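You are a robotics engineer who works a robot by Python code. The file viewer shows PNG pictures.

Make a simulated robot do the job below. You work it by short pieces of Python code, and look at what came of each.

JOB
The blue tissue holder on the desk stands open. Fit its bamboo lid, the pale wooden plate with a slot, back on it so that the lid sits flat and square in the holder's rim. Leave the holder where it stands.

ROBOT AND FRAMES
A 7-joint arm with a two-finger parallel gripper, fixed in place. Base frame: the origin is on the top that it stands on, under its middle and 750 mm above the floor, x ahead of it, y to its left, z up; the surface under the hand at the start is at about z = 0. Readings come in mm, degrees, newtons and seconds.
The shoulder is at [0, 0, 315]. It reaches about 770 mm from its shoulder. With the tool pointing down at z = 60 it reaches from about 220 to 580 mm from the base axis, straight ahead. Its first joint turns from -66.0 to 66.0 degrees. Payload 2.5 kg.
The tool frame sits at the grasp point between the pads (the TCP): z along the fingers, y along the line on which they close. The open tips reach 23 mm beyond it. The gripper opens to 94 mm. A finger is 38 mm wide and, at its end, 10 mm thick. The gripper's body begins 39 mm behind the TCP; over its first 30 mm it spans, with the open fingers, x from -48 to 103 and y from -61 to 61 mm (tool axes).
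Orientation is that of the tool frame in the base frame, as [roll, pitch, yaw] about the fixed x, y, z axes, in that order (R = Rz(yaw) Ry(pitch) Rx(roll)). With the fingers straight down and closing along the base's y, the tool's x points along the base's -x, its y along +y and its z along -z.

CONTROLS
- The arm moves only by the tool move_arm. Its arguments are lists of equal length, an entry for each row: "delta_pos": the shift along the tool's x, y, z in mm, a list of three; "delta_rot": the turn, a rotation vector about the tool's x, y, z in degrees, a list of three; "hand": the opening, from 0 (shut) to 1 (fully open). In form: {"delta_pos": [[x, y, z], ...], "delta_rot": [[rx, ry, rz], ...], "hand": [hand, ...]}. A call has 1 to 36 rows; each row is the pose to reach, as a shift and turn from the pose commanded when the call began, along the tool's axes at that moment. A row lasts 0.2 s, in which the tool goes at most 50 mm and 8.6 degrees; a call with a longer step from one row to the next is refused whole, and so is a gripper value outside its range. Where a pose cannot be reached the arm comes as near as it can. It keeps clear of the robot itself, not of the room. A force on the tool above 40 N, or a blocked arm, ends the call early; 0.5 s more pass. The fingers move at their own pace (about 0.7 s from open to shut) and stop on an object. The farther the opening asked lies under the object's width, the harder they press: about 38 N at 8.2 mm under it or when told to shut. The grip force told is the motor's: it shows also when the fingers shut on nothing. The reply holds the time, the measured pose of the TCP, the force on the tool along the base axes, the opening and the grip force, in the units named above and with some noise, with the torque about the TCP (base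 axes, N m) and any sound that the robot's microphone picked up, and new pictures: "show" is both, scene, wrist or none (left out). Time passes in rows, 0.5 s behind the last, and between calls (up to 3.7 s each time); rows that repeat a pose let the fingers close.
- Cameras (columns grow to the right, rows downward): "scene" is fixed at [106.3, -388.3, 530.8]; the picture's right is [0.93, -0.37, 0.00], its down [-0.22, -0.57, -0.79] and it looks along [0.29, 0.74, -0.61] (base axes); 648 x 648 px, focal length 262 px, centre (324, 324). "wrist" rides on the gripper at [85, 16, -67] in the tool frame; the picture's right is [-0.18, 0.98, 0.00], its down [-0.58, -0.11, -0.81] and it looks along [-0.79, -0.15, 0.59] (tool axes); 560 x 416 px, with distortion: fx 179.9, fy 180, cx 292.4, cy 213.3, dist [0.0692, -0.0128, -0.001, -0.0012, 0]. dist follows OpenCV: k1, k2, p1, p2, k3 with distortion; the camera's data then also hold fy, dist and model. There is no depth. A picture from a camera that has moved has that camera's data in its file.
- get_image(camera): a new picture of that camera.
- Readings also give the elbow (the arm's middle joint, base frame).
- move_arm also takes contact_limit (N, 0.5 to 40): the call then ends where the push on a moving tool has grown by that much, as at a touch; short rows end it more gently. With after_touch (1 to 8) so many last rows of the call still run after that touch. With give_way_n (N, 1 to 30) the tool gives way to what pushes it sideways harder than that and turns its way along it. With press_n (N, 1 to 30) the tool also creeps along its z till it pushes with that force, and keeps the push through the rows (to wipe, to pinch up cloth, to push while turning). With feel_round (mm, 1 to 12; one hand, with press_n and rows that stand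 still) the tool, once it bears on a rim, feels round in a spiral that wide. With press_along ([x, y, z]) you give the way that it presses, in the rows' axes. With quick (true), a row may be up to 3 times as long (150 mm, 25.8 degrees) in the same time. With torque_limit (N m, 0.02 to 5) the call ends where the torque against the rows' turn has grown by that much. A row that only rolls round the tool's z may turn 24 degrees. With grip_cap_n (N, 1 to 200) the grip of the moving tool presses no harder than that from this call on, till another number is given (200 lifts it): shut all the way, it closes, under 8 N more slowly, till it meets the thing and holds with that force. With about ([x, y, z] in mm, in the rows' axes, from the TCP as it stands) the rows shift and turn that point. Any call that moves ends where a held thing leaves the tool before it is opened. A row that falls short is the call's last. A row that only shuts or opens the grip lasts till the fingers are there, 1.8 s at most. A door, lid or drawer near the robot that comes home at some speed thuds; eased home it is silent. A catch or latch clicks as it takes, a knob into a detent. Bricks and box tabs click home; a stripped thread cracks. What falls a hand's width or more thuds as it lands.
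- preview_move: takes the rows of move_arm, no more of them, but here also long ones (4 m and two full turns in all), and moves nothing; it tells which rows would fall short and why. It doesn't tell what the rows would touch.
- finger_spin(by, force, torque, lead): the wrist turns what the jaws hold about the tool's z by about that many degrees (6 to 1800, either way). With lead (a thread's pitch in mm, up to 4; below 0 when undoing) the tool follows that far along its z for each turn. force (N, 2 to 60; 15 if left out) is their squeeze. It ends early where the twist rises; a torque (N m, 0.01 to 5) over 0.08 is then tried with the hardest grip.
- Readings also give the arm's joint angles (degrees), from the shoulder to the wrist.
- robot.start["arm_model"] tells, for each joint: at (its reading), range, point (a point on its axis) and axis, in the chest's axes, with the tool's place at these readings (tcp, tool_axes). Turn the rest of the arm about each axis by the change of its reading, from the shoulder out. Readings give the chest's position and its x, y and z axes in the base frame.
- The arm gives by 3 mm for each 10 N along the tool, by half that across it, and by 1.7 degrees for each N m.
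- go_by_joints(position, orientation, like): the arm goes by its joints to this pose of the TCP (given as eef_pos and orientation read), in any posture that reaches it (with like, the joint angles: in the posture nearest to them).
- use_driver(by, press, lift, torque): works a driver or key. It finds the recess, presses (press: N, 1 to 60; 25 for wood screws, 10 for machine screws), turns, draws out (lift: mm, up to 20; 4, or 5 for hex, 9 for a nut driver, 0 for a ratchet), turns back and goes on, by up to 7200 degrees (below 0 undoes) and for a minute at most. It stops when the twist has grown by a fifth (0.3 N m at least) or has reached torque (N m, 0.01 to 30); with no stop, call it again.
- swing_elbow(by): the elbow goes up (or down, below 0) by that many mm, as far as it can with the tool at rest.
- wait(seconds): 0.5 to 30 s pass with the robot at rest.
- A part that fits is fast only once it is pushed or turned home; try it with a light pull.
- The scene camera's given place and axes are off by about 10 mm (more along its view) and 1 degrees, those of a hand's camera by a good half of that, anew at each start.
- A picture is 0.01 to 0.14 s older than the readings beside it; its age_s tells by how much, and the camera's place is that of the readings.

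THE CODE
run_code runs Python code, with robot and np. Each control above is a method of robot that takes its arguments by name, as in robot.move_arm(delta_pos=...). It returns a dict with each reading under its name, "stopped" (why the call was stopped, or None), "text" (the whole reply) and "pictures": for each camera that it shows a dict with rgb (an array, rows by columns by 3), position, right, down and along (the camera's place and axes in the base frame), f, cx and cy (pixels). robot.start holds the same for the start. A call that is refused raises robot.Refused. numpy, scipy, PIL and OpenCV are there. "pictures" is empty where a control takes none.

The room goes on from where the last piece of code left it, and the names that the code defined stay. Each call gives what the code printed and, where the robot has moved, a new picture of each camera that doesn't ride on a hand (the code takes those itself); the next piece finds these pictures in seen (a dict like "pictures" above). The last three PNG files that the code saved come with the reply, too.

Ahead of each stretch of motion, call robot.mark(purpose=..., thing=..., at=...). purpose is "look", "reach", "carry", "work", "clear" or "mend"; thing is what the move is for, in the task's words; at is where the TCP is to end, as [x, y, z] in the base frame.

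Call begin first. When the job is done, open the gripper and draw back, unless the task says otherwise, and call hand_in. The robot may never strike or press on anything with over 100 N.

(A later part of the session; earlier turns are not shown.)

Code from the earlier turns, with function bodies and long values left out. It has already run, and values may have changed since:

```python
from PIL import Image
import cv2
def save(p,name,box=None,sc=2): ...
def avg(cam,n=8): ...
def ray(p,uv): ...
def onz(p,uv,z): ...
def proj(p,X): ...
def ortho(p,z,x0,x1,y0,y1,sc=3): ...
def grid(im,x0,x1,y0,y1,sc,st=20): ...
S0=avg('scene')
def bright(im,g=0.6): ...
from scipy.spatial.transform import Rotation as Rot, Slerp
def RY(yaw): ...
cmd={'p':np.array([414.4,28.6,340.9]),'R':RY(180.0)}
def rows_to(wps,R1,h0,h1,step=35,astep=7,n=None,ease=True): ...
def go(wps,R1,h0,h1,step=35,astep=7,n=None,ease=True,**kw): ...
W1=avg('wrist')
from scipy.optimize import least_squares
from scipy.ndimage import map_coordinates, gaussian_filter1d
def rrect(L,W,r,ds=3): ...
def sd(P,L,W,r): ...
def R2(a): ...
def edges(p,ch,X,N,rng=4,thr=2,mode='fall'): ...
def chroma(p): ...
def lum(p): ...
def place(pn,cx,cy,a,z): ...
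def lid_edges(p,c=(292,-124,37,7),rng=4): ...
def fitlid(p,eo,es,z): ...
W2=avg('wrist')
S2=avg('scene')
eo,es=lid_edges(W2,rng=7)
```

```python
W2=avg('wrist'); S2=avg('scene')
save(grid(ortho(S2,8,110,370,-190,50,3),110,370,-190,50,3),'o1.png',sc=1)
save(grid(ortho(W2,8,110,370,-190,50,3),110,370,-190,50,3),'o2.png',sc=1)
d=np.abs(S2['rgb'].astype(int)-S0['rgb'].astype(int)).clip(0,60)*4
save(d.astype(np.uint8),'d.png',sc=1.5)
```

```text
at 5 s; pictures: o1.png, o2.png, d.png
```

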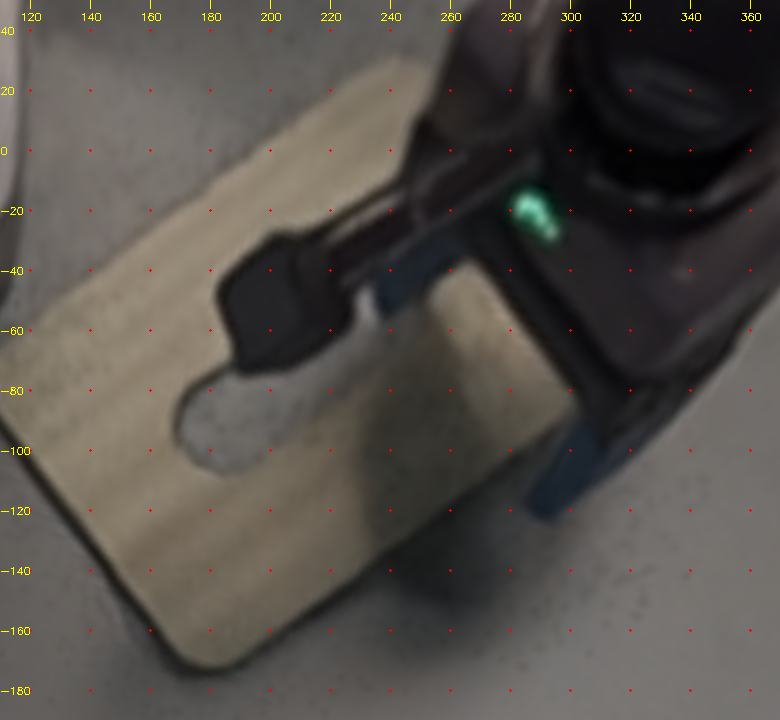

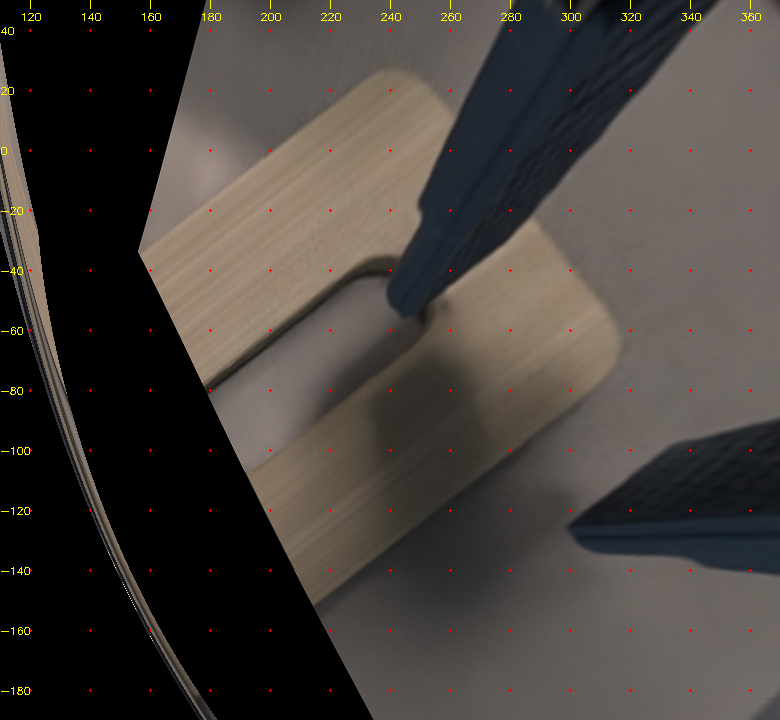

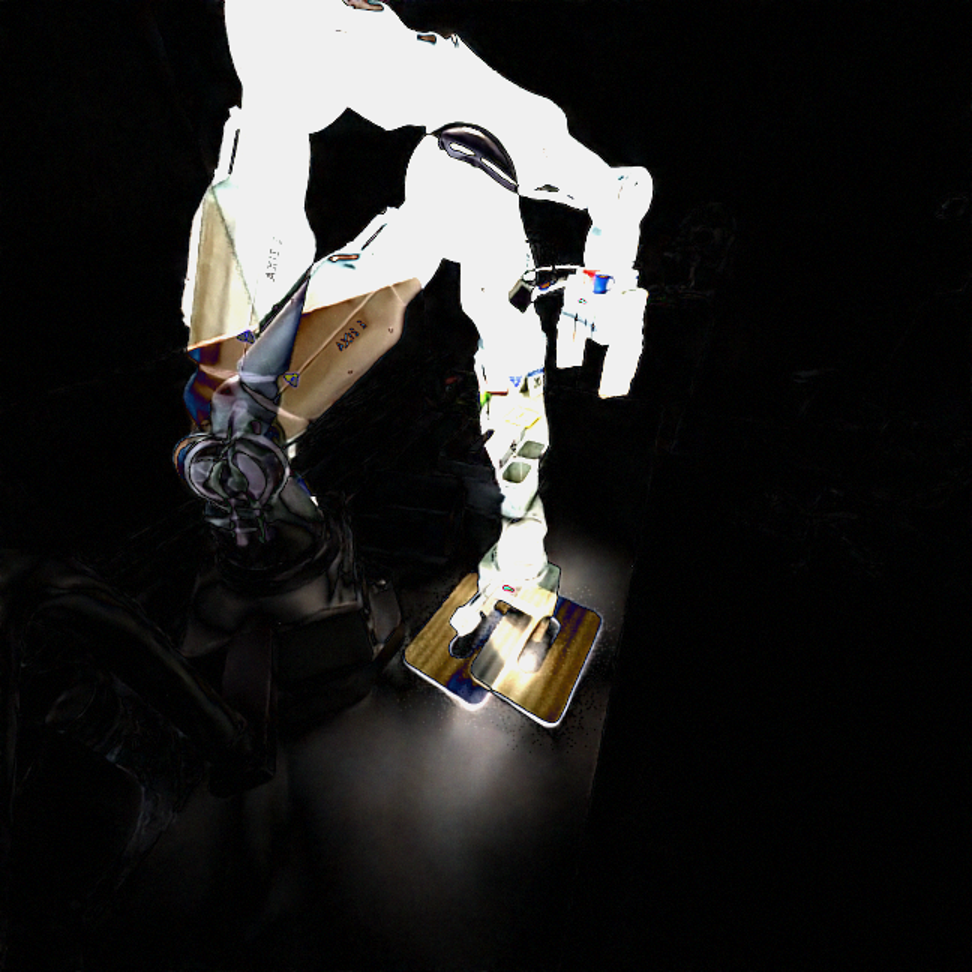

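```python
def notocc(p,e,rad=5):
    a=p['rgb'].astype(float); m=((a[...,2]-a[...,0]>8)|(lum(p)<32)).astype(np.uint8)
    m=cv2.morphologyEx(m,cv2.MORPH_OPEN,np.ones((3,3))); m=cv2.dilate(m,np.ones((2*rad+1,2*rad+1)))
    return e[m[e[:,1].round().astype(int),e[:,0].round().astype(int)]==0]
def fitlid(p,eo,es,z,x0):
    A=onz(p,eo,z)[:,:2];B=onz(p,es,z)[:,:2]
    def f(x): return np.r_[sd((A-x[:2])@R2(x[2]),*x[3:6]),sd((B-x[:2])@R2(x[2]),x[6],x[7],x[7]/2),0.01*(x[3]-180)]
    r=least_squares(f,list(x0)+[180,128,16,98,34],loss='cauchy',f_scale=0.5); return r.x.round(2),np.median(np.abs(r.fun)).round(2)
np.set_printoptions(suppress=True,linewidth=150)
eo,es=lid_edges(W2,(209.5,-72,37.8,8),rng=5); eo=notocc(W2,eo); es=notocc(W2,es)
for z in (4,6,8,10): print(z,fitlid(W2,eo,es,z,(210,-72,37.5)))
def show(p,pts,name,box,sc,g=0.7):
    im=np.array(Image.fromarray(bright(p['rgb'],g)).crop(box).resize((int((box[2]-box[0])*sc),int((box[3]-box[1])*sc)),Image.BICUBIC))
    for e,c in zip(pts,[(255,0,0),(0,255,0),(255,255,0),(0,255,255)]):
        for u,v in e:
            if abs(u)<5000 and abs(v)<5000: cv2.circle(im,(int((u+.5-box[0])*sc),int((v+.5-box[1])*sc)),1,c,-1)
    Image.fromarray(im).save(name)
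show(W2,[eo,es],'w.png',(200,0,560,230),3)
save(W2,'w2.png',(320,80,420,180),9)
eo2,es2=lid_edges(S2,(209.5,-72,37.8,8),rng=3); eo2=notocc(S2,eo2,2); es2=notocc(S2,es2,2)
print(fitlid(S2,eo2,es2,7,(210,-72,37.5)))
print(onz(S0,[(293,303),(330,312)],100),onz(S0,[(310,337),(346,346)],0))
```

```text
4 (array([214.52, -69.11,  37.95, 183.3 , 132.44,  17.47, 100.38,  33.46]), np.float64(0.14))
6 (array([214.09, -70.2 ,  37.95, 180.12, 130.12,  17.16,  98.59,  32.88]), np.float64(0.14))
8 (array([213.66, -71.29,  37.95, 176.93, 127.8 ,  16.85,  96.8 ,  32.29]), np.float64(0.14))
10 (array([213.24, -72.38,  37.95, 173.75, 125.48,  16.54,  95.01,  31.71]), np.float64(0.14))
(array([211.63, -70.45,  37.17, 183.95, 132.39,  19.22, 100.09,  33.23]), np.float64(0.34))
[[263.750222   264.69899741 100.        ]
 [349.26844551 179.98430948 100.        ]] [[295.14143745 208.90234059   0.        ]
 [381.87927052 129.88649451   0.        ]]
at 5 s; pictures: w.png, w2.png
```

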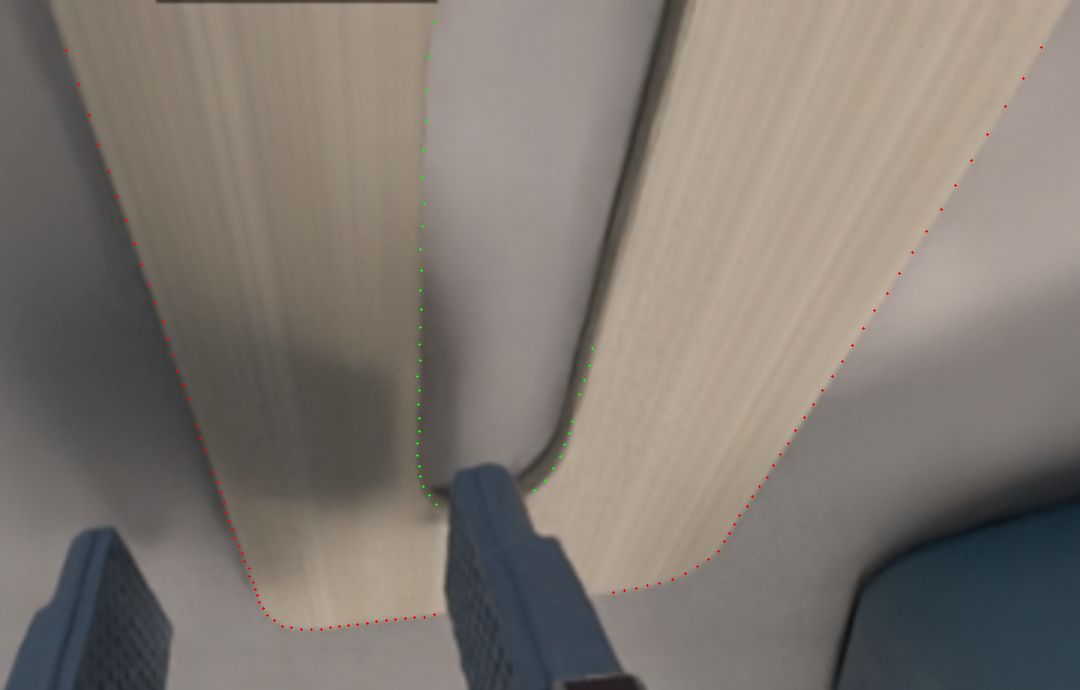

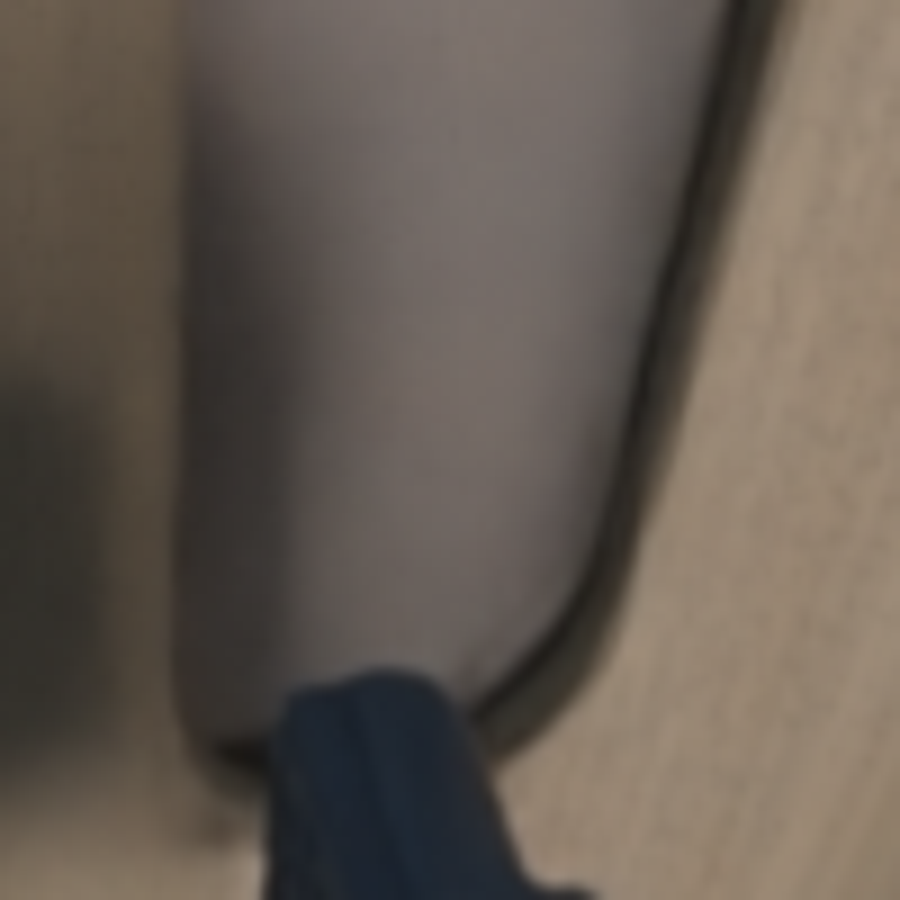

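```python
robot.mark(purpose='reach',thing='bamboo lid',at=[238.3,-103,24])
r=go([(243,-101.5,45),(238.3,-103,34)],RY(217.8),0.75,0.75,n=4)
W3=avg('wrist'); S3=avg('scene')
save(W3,'w.png',None,2)
eo,es=lid_edges(W3,(213.5,-70.3,37.9,6),rng=6); eo=notocc(W3,eo); es=notocc(W3,es)
for z in (4,6,8): print(z,fitlid(W3,eo,es,z,(213,-70,37.9)))
print(W3['position'])
```

```text
clock: 5.8
eef_pos: [238.4, -103.0, 34.5]
orientation: [-180.0, 0.2, -142.2]
contact_force: [0.4, -0.1, -0.5]
wrist_torque: [0.0, 0.04, 0.01]
width: 70.0
gripper_force: 0.1
joint angles: [23.7, 45.7, 0.2, 134.6, -1.3, -0.4, -60.2]
elbow: [213.7, -93.8, 505.6]
joints allow a turn about the tool's z of: [360.0, -270.0]
chest position: [0.5, -0.1, 315.5]
chest axes: [[1.0, 0.0, 0.0], [0.0, 1.0, 0.0], [0.0, 0.0, 1.0]]
4 (array([213.14, -69.42,  37.97, 185.14, 131.46,  15.3 ,  98.73,  33.99]), np.float64(0.16))
6 (array([212.09, -70.93,  37.97, 181.3 , 128.74,  14.99,  96.69,  33.28]), np.float64(0.16))
8 (array([211.04, -72.45,  37.97, 177.47, 126.01,  14.67,  94.65,  32.58]), np.float64(0.16))
[ 162.4 -142.7  100.6]
at 6 s; pictures: scene, w.png
```

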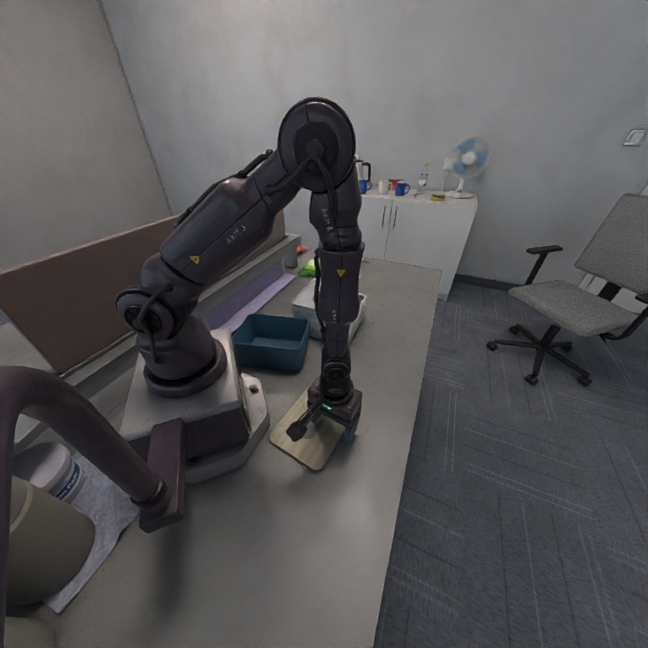

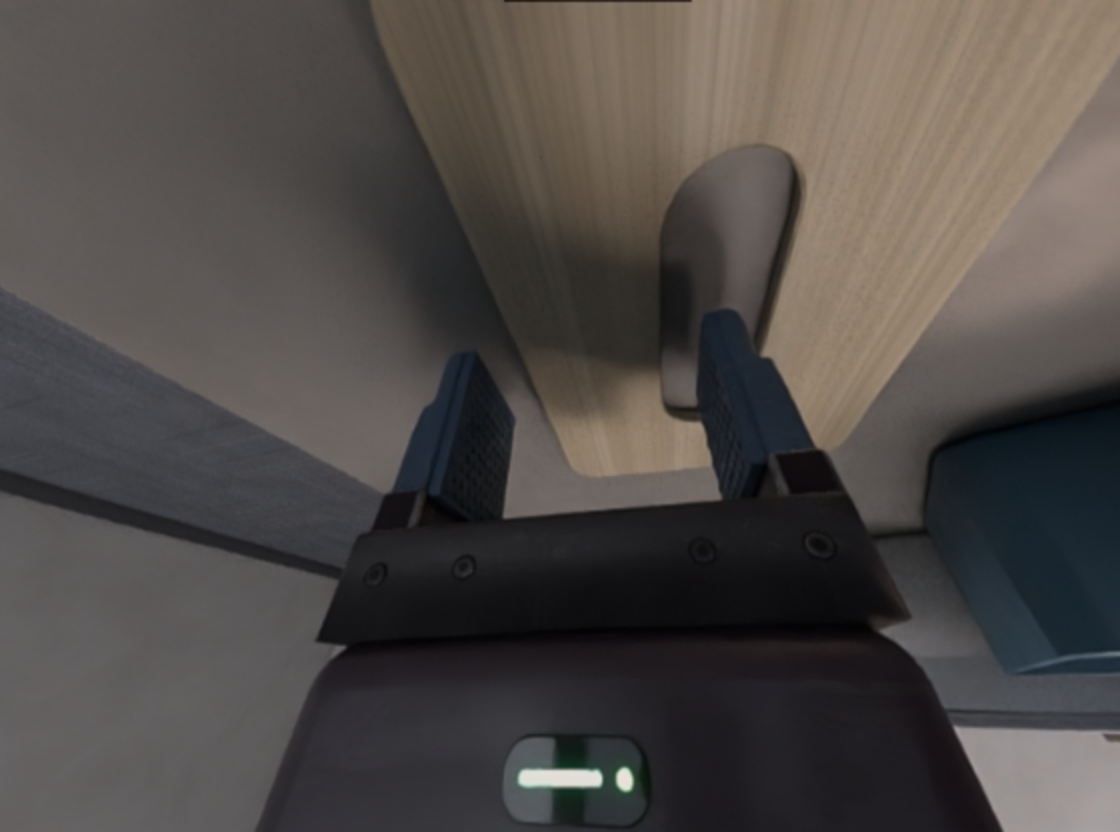

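```python
r=go([(238.2,-103,23.6)],RY(217.8),0.75,0.68,n=4,contact_limit=4)
W4=avg('wrist',4); save(W4,'w.png',None,2)
```

```text
clock: 6.9
eef_pos: [238.1, -103.5, 23.3]
orientation: [179.9, 0.2, -142.2]
contact_force: [-0.3, 0.5, 0.3]
wrist_torque: [-0.03, -0.02, 0.01]
width: 64.3
gripper_force: 0.0
joint angles: [23.6, 48.0, 0.1, 133.8, -1.3, -1.9, -60.0]
elbow: [220.2, -98.5, 495.7]
joints allow a turn about the tool's z of: [320.0, -200.0]
chest position: [0.5, -0.1, 315.5]
chest axes: [[1.0, 0.0, 0.0], [0.0, 1.0, 0.0], [0.0, 0.0, 1.0]]
at 7 s; pictures: scene, w.png
```

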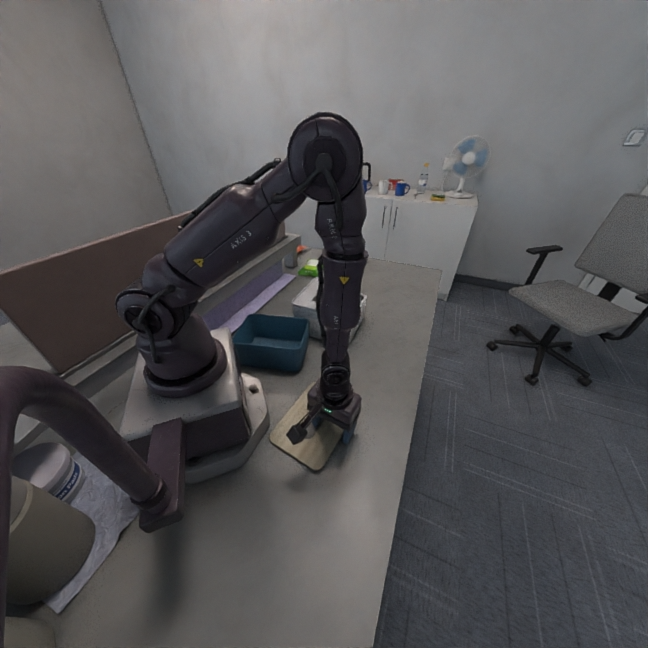

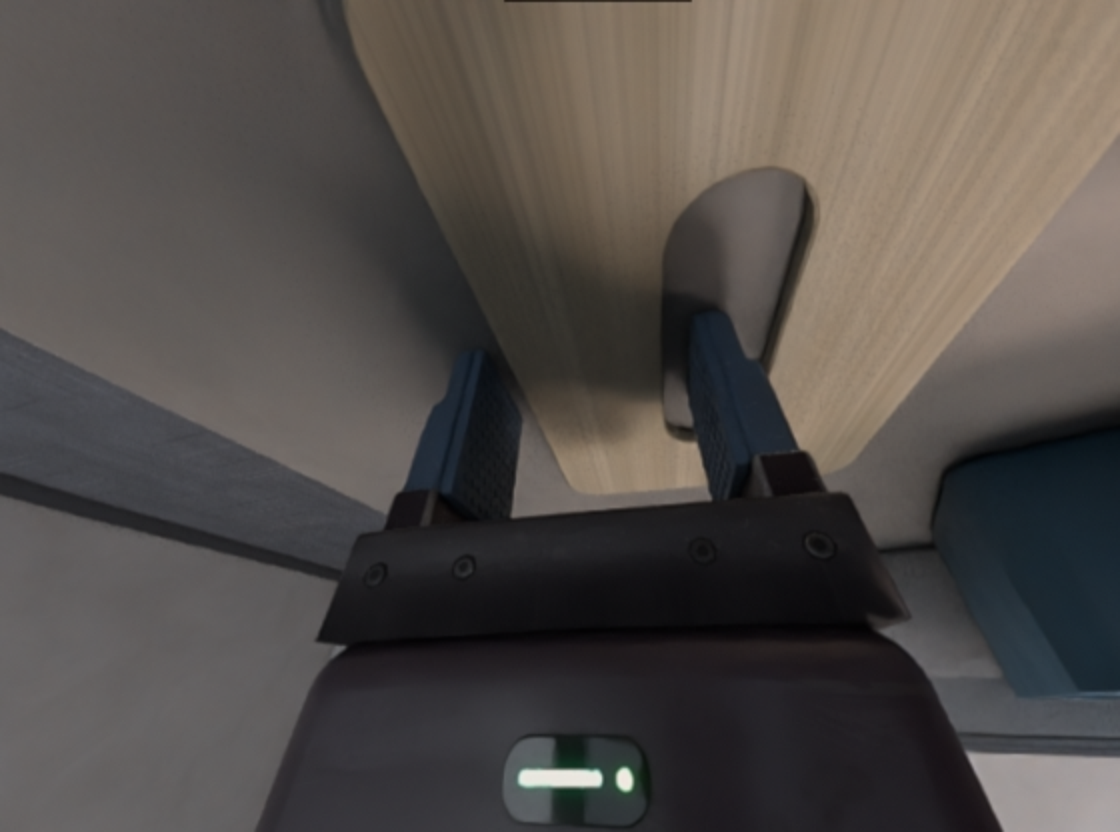

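```python
r=robot.move_arm(delta_pos=[[0,0,0]],delta_rot=[[0,0,0]],hand=[0.0],grip_cap_n=25); print(r['text'])
W5=avg('wrist'); S5=avg('scene'); r5=r; save(W5,'w.png',None,2)
pv=robot.preview_move(**rows_to([(244,-103,70),(290,-20,150),(290,110,160),(200,222,135)],RY(330),0,0)); print(pv['text'])
```

```text
clock: 7.9
eef_pos: [238.0, -103.5, 23.4]
orientation: [179.9, 0.2, -142.2]
contact_force: [-0.2, -0.2, 0.1]
mean force: [0.23, -0.02, 0.24]
wrist_torque: [-0.04, -0.04, 0.01]
width: 47.8
gripper_force: 22.3
joint angles: [23.6, 48.0, 0.1, 133.9, -1.3, -2.0, -60.0]
elbow: [220.2, -98.5, 495.7]
joints allow a turn about the tool's z of: [320.0, -200.0]
chest position: [0.5, -0.1, 315.5]
chest axes: [[1.0, 0.0, 0.0], [0.0, 1.0, 0.0], [0.0, 0.0, 1.0]]
every row is in reach
at 8 s; pictures: scene, w.png
```

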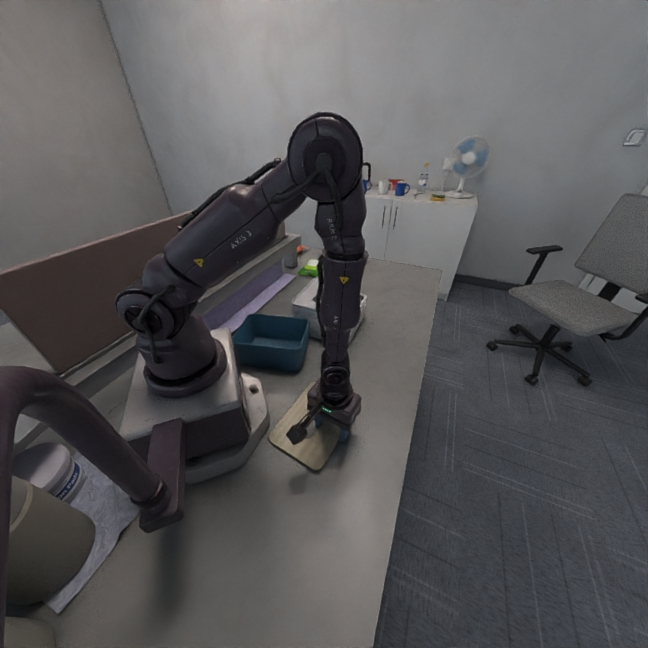

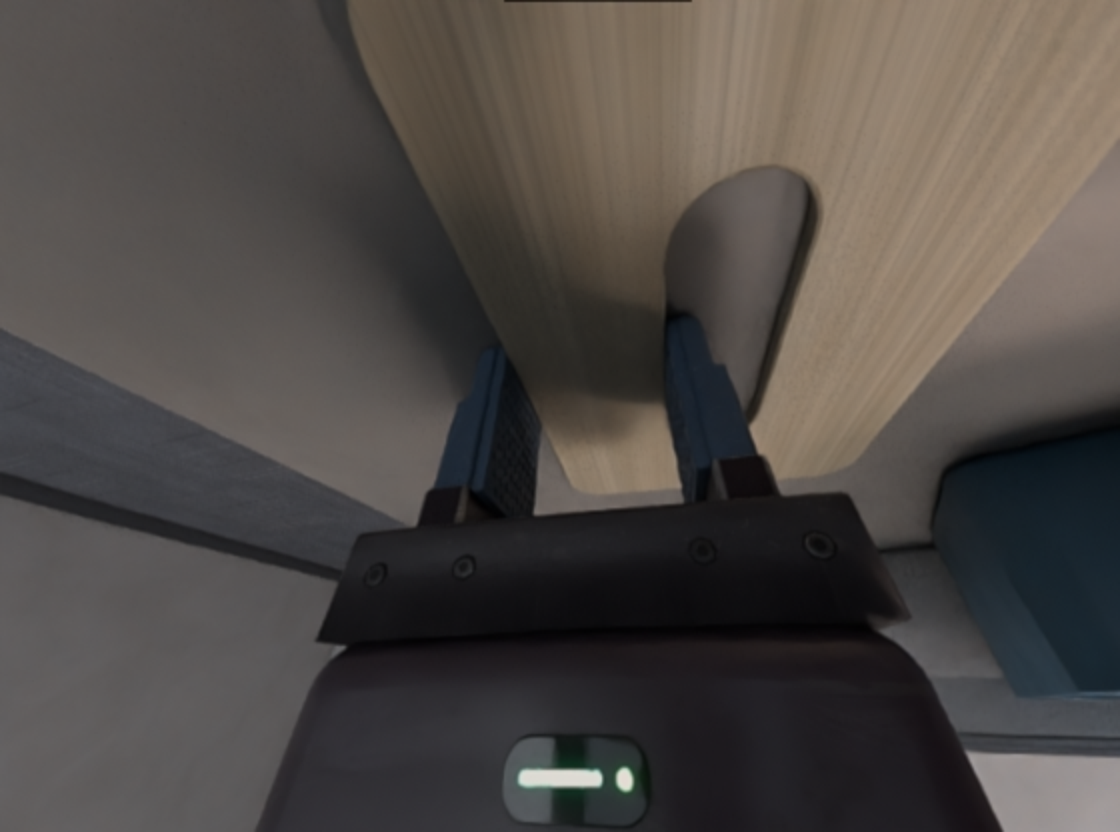

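```python
wps=[(258,-100,80),(282,-50,145),(280,45,160)]; R1=RY(312)
rw=rows_to(wps,R1,0,0,astep=7.5)
Lp,_=rrect(181,130,16); Lt=np.c_[Lp+[0,41],np.full(len(Lp),23)]
ok=True
for dp,dr in zip(rw['delta_pos'],rw['delta_rot']):
    p=cmd['p']+cmd['R'].apply(dp); X=p+(cmd['R']*Rot.from_rotvec(dr,degrees=True)).apply(Lt)
    dh=sd((X[:,:2]-[180,186])@R2(-30),184,134,16).min()
    print(p.round(0),'minx',X[:,0].min().round(0),'holder',dh.round(0),'z',X[:,2].min().round(0))
    if dh<20 and X[:,2].min()<100: ok=False
if ok:
    robot.mark(purpose='carry',thing='bamboo lid',at=[200,221,104])
    r=go(wps,R1,0,0,astep=7.5); r6=r
    W6=avg('wrist'); S6=avg('scene'); save(W6,'w.png',None,2); save(S6,'s.png',(220,280,400,400),6)
```

```text
[ 241. -103.   32.] minx 110.0 holder 60.0 z 9.0
[ 245. -103.   42.] minx 112.0 holder 59.0 z 19.0
[ 249. -102.   54.] minx 116.0 holder 59.0 z 31.0
[ 253. -101.   67.] minx 121.0 holder 61.0 z 44.0
[ 258. -100.   81.] minx 128.0 holder 64.0 z 58.0
[264. -96.  95.] minx 137.0 holder 65.0 z 72.0
[270. -87. 111.] minx 148.0 holder 65.0 z 88.0
[276. -75. 126.] minx 160.0 holder 62.0 z 103.0
[281. -62. 138.] minx 173.0 holder 57.0 z 115.0
[282. -49. 146.] minx 170.0 holder 51.0 z 123.0
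[282. -35. 150.] minx 163.0 holder 42.0 z 127.0
[282. -20. 153.] minx 157.0 holder 31.0 z 130.0
[282.  -5. 156.] minx 153.0 holder 18.0 z 133.0
[281.   9. 158.] minx 150.0 holder 6.0 z 135.0
[281.  23. 159.] minx 149.0 holder -5.0 z 136.0
[280.  35. 160.] minx 148.0 holder -15.0 z 137.0
[280.  45. 160.] minx 147.0 holder -21.0 z 137.0
clock: 11.7
eef_pos: [279.7, 44.8, 160.6]
orientation: [179.9, -0.1, -48.1]
contact_force: [-0.3, 0.2, -1.3]
wrist_torque: [0.06, -0.01, -0.02]
width: 47.8
gripper_force: 22.2
joint angles: [18.7, 22.2, 30.5, 134.3, -23.9, 28.4, -100.7]
elbow: [131.7, -30.1, 585.9]
joints allow a turn about the tool's z of: [340.0, -110.0]
chest position: [0.5, -0.1, 315.5]
chest axes: [[1.0, 0.0, 0.0], [0.0, 1.0, 0.0], [0.0, 0.0, 1.0]]
at 12 s; pictures: scene, w.png, s.png
```

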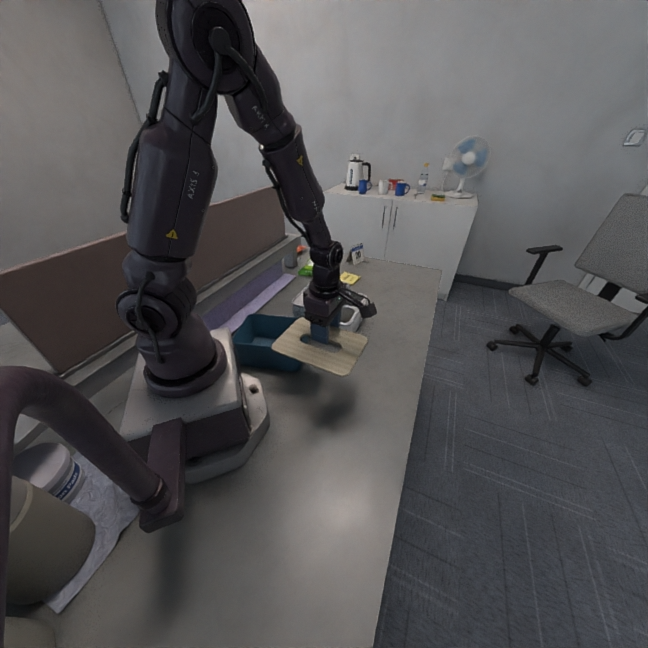

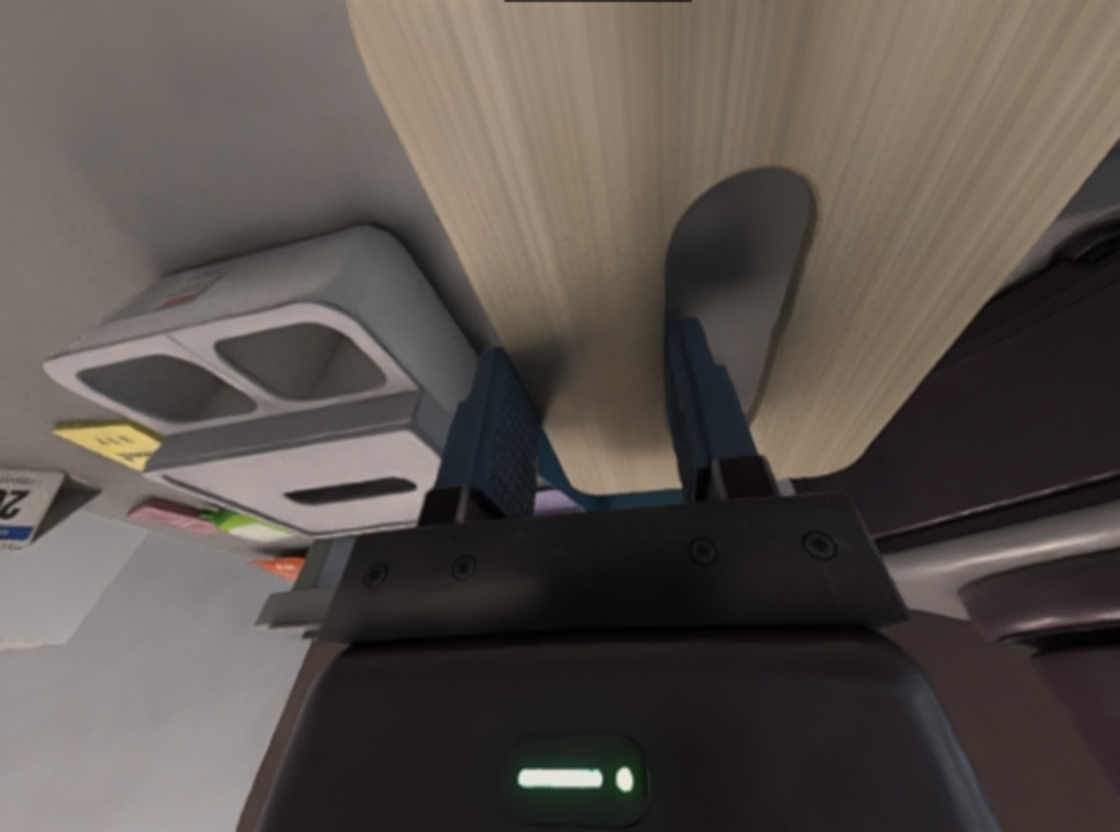

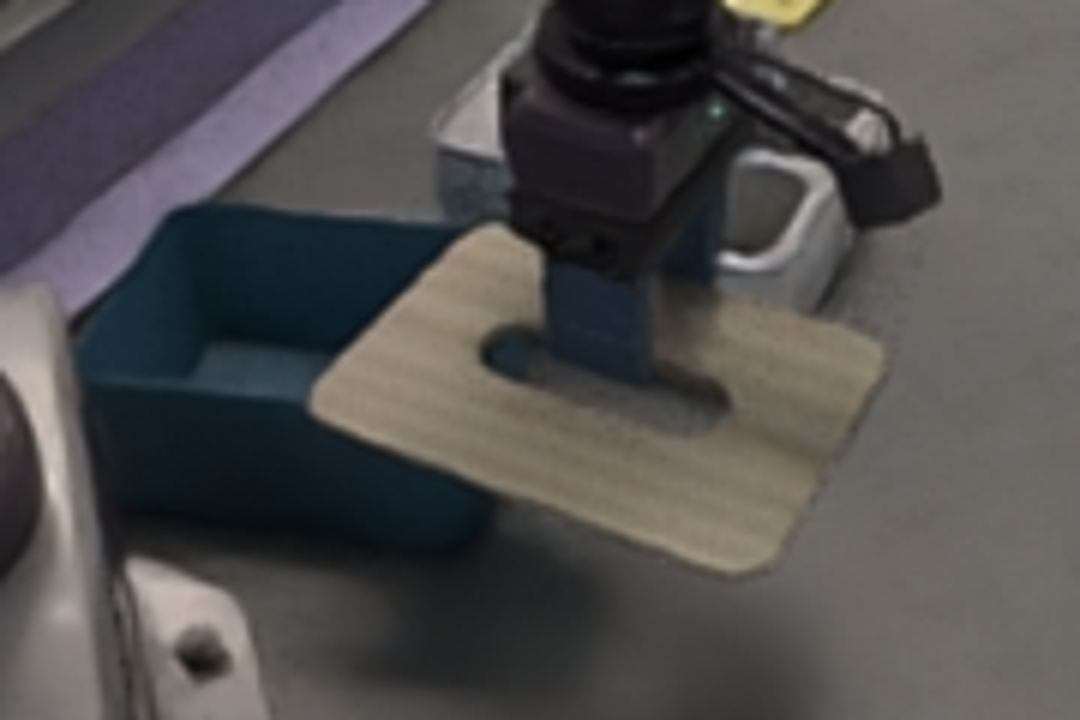

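```python
X,N=place(rrect(180,130,16,2),178,184,-30,80)
def panel(p,pts,box,sc,g=0.55):
    show(p,pts,'tmp.png',box,sc,g); return Image.open('tmp.png').copy()
def vis(p,X):
    d=X-p['position']; return proj(p,X[(d@p['along'])>0.45*np.linalg.norm(d,axis=1)])
ims=[panel(p,[vis(p,X)],(480,280,560,360),6) for p in (W2,W3,W5)]
im=Image.new('RGB',(1440,480)); [im.paste(q,(480*i,0)) for i,q in enumerate(ims)]
im.save('a.png')
show(S0,[vis(S0,X)],'b.png',(225,305,320,380),11,0.5)
show(W6,[vis(W6,X)],'c.png',(255,195,415,270),7,0.55)
```

```text
at 12 s; pictures: a.png, b.png, c.png
```

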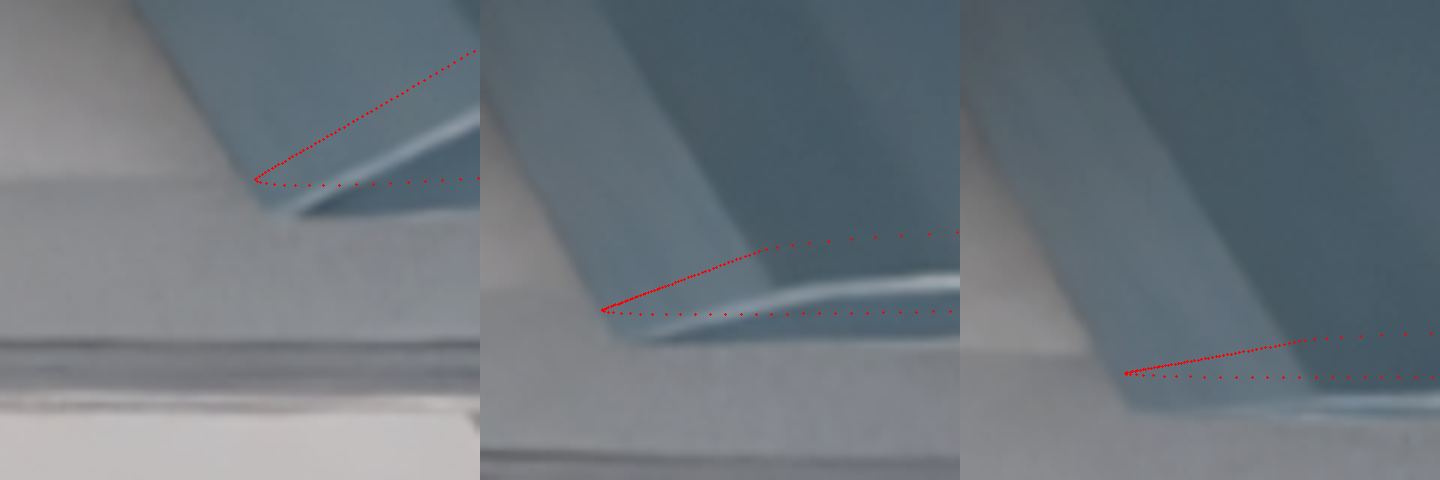

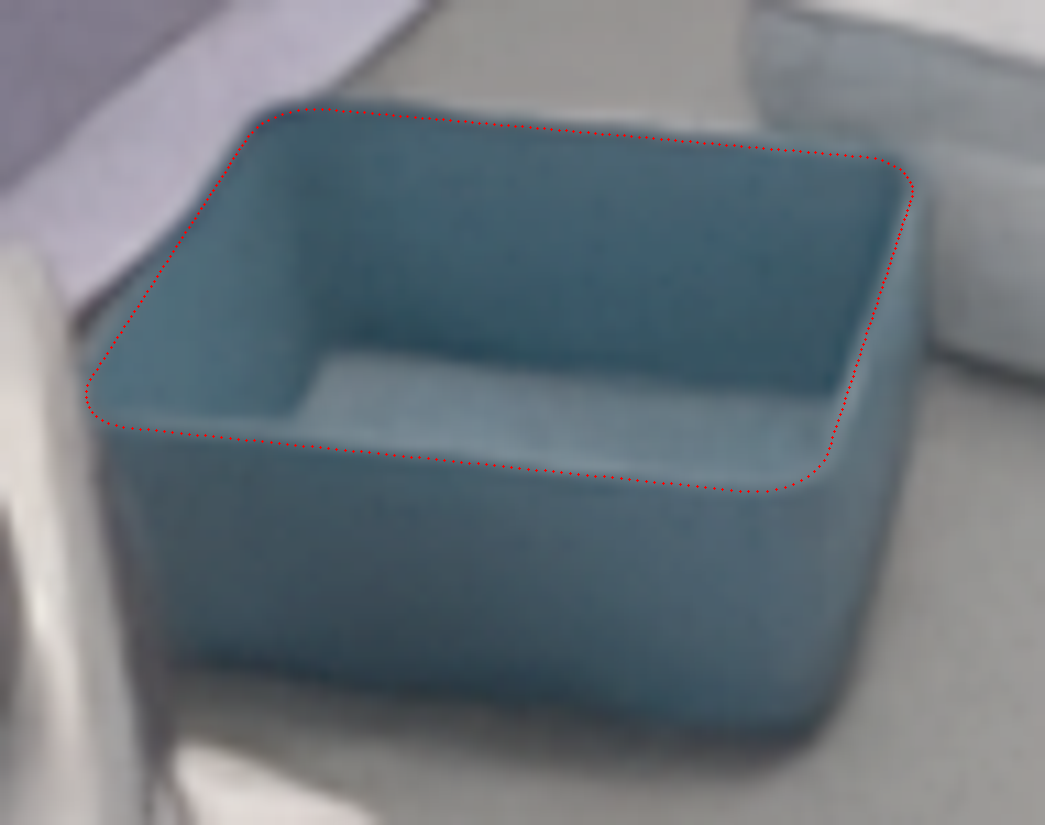

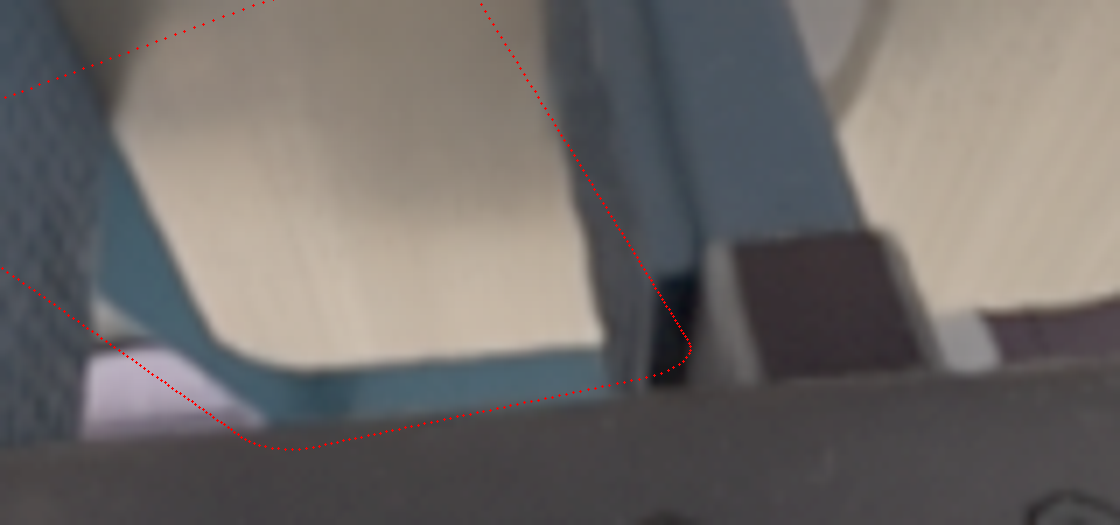

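```python
robot.mark(purpose='carry',thing='bamboo lid',at=[198,210,110])
r=go([(243,118,150)],RY(330),0,0,astep=7.5); r7=r
W7=avg('wrist'); S7=avg('scene'); 
X,N=place(rrect(180,129,16,2),178,175,-30,87)
show(W7,[vis(W7,X)],'w.png',(0,0,560,416),2,0.8); save(S7,'s.png',(220,280,400,400),6)
```

```text
clock: 12.8
eef_pos: [243.0, 118.8, 150.9]
orientation: [180.0, 0.2, -29.8]
contact_force: [0.1, -0.2, -1.6]
wrist_torque: [0.04, -0.02, 0.03]
width: 47.8
gripper_force: 22.9
joint angles: [5.1, 23.9, 33.8, 136.9, -30.3, 26.2, -96.1]
elbow: [143.1, 4.2, 582.0]
joints allow a turn about the tool's z of: [330.0, -110.0]
chest position: [0.5, -0.1, 315.5]
chest axes: [[1.0, 0.0, 0.0], [0.0, 1.0, 0.0], [0.0, 0.0, 1.0]]
at 13 s; pictures: scene, w.png, s.png
```

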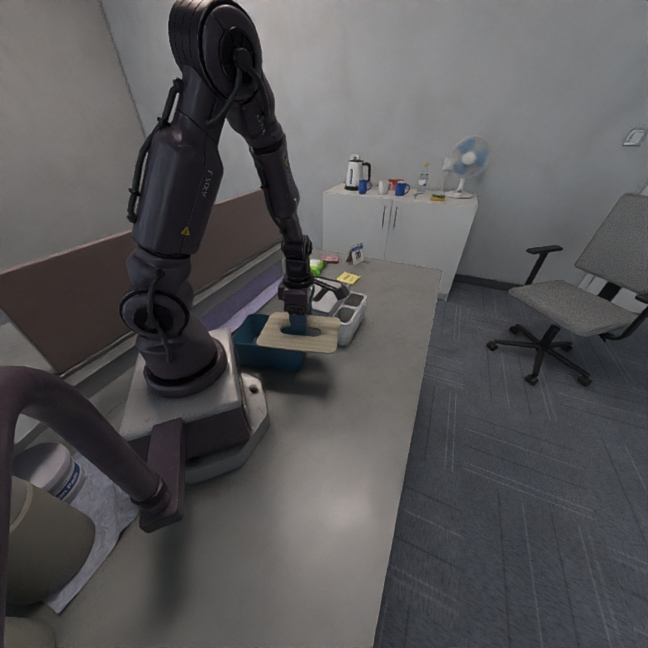

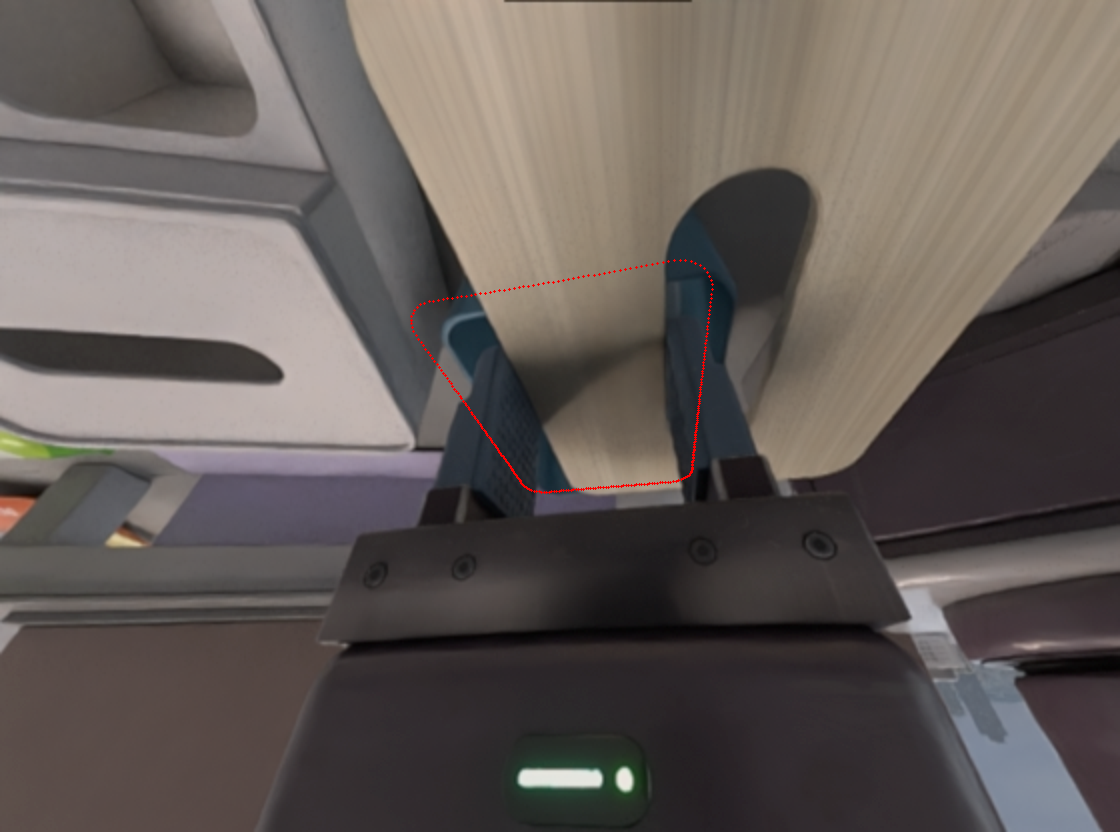

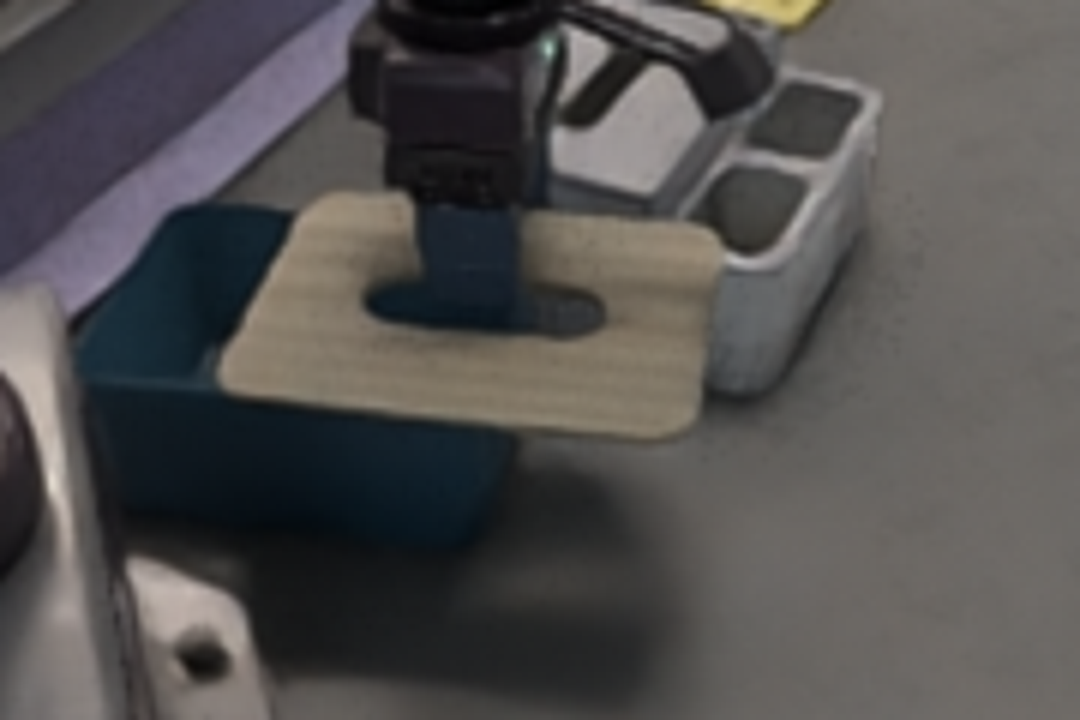

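```python
a=panel(W7,[],(210,140,270,200),10); b=panel(W7,[],(325,115,385,175),10,0.45); c=panel(W7,[],(255,205,345,265),10)
im=Image.new('RGB',(1200,1200)); im.paste(a,(0,0)); im.paste(b,(600,0)); im.paste(c,(0,600)); im.save('a.png')
d=np.abs(S7['rgb'].astype(int)-S0['rgb'].astype(int)).clip(0,40)*6
save(d.astype(np.uint8),'d.png',(200,260,400,400),sc=4)
for p in (W1,W2,W3,W5,W6,W7): print(p['position'],p['along'])
```

```text
[ 208.3 -114.5  283.1] [ 0.719   0.3625 -0.5931]
[ 190.8 -130.9  118.1] [ 0.7203  0.363  -0.5911]
[ 162.4 -142.7  100.6] [ 0.7184  0.3703 -0.589 ]
[ 162.6 -142.5   91.4] [ 0.7187  0.3685 -0.5896]
[324.3 -28.4 228. ] [-0.4178  0.6886 -0.5926]
[308.5  64.3 217.5] [-0.6142  0.5255 -0.5887]
at 13 s; pictures: tmp.png, a.png, d.png
```

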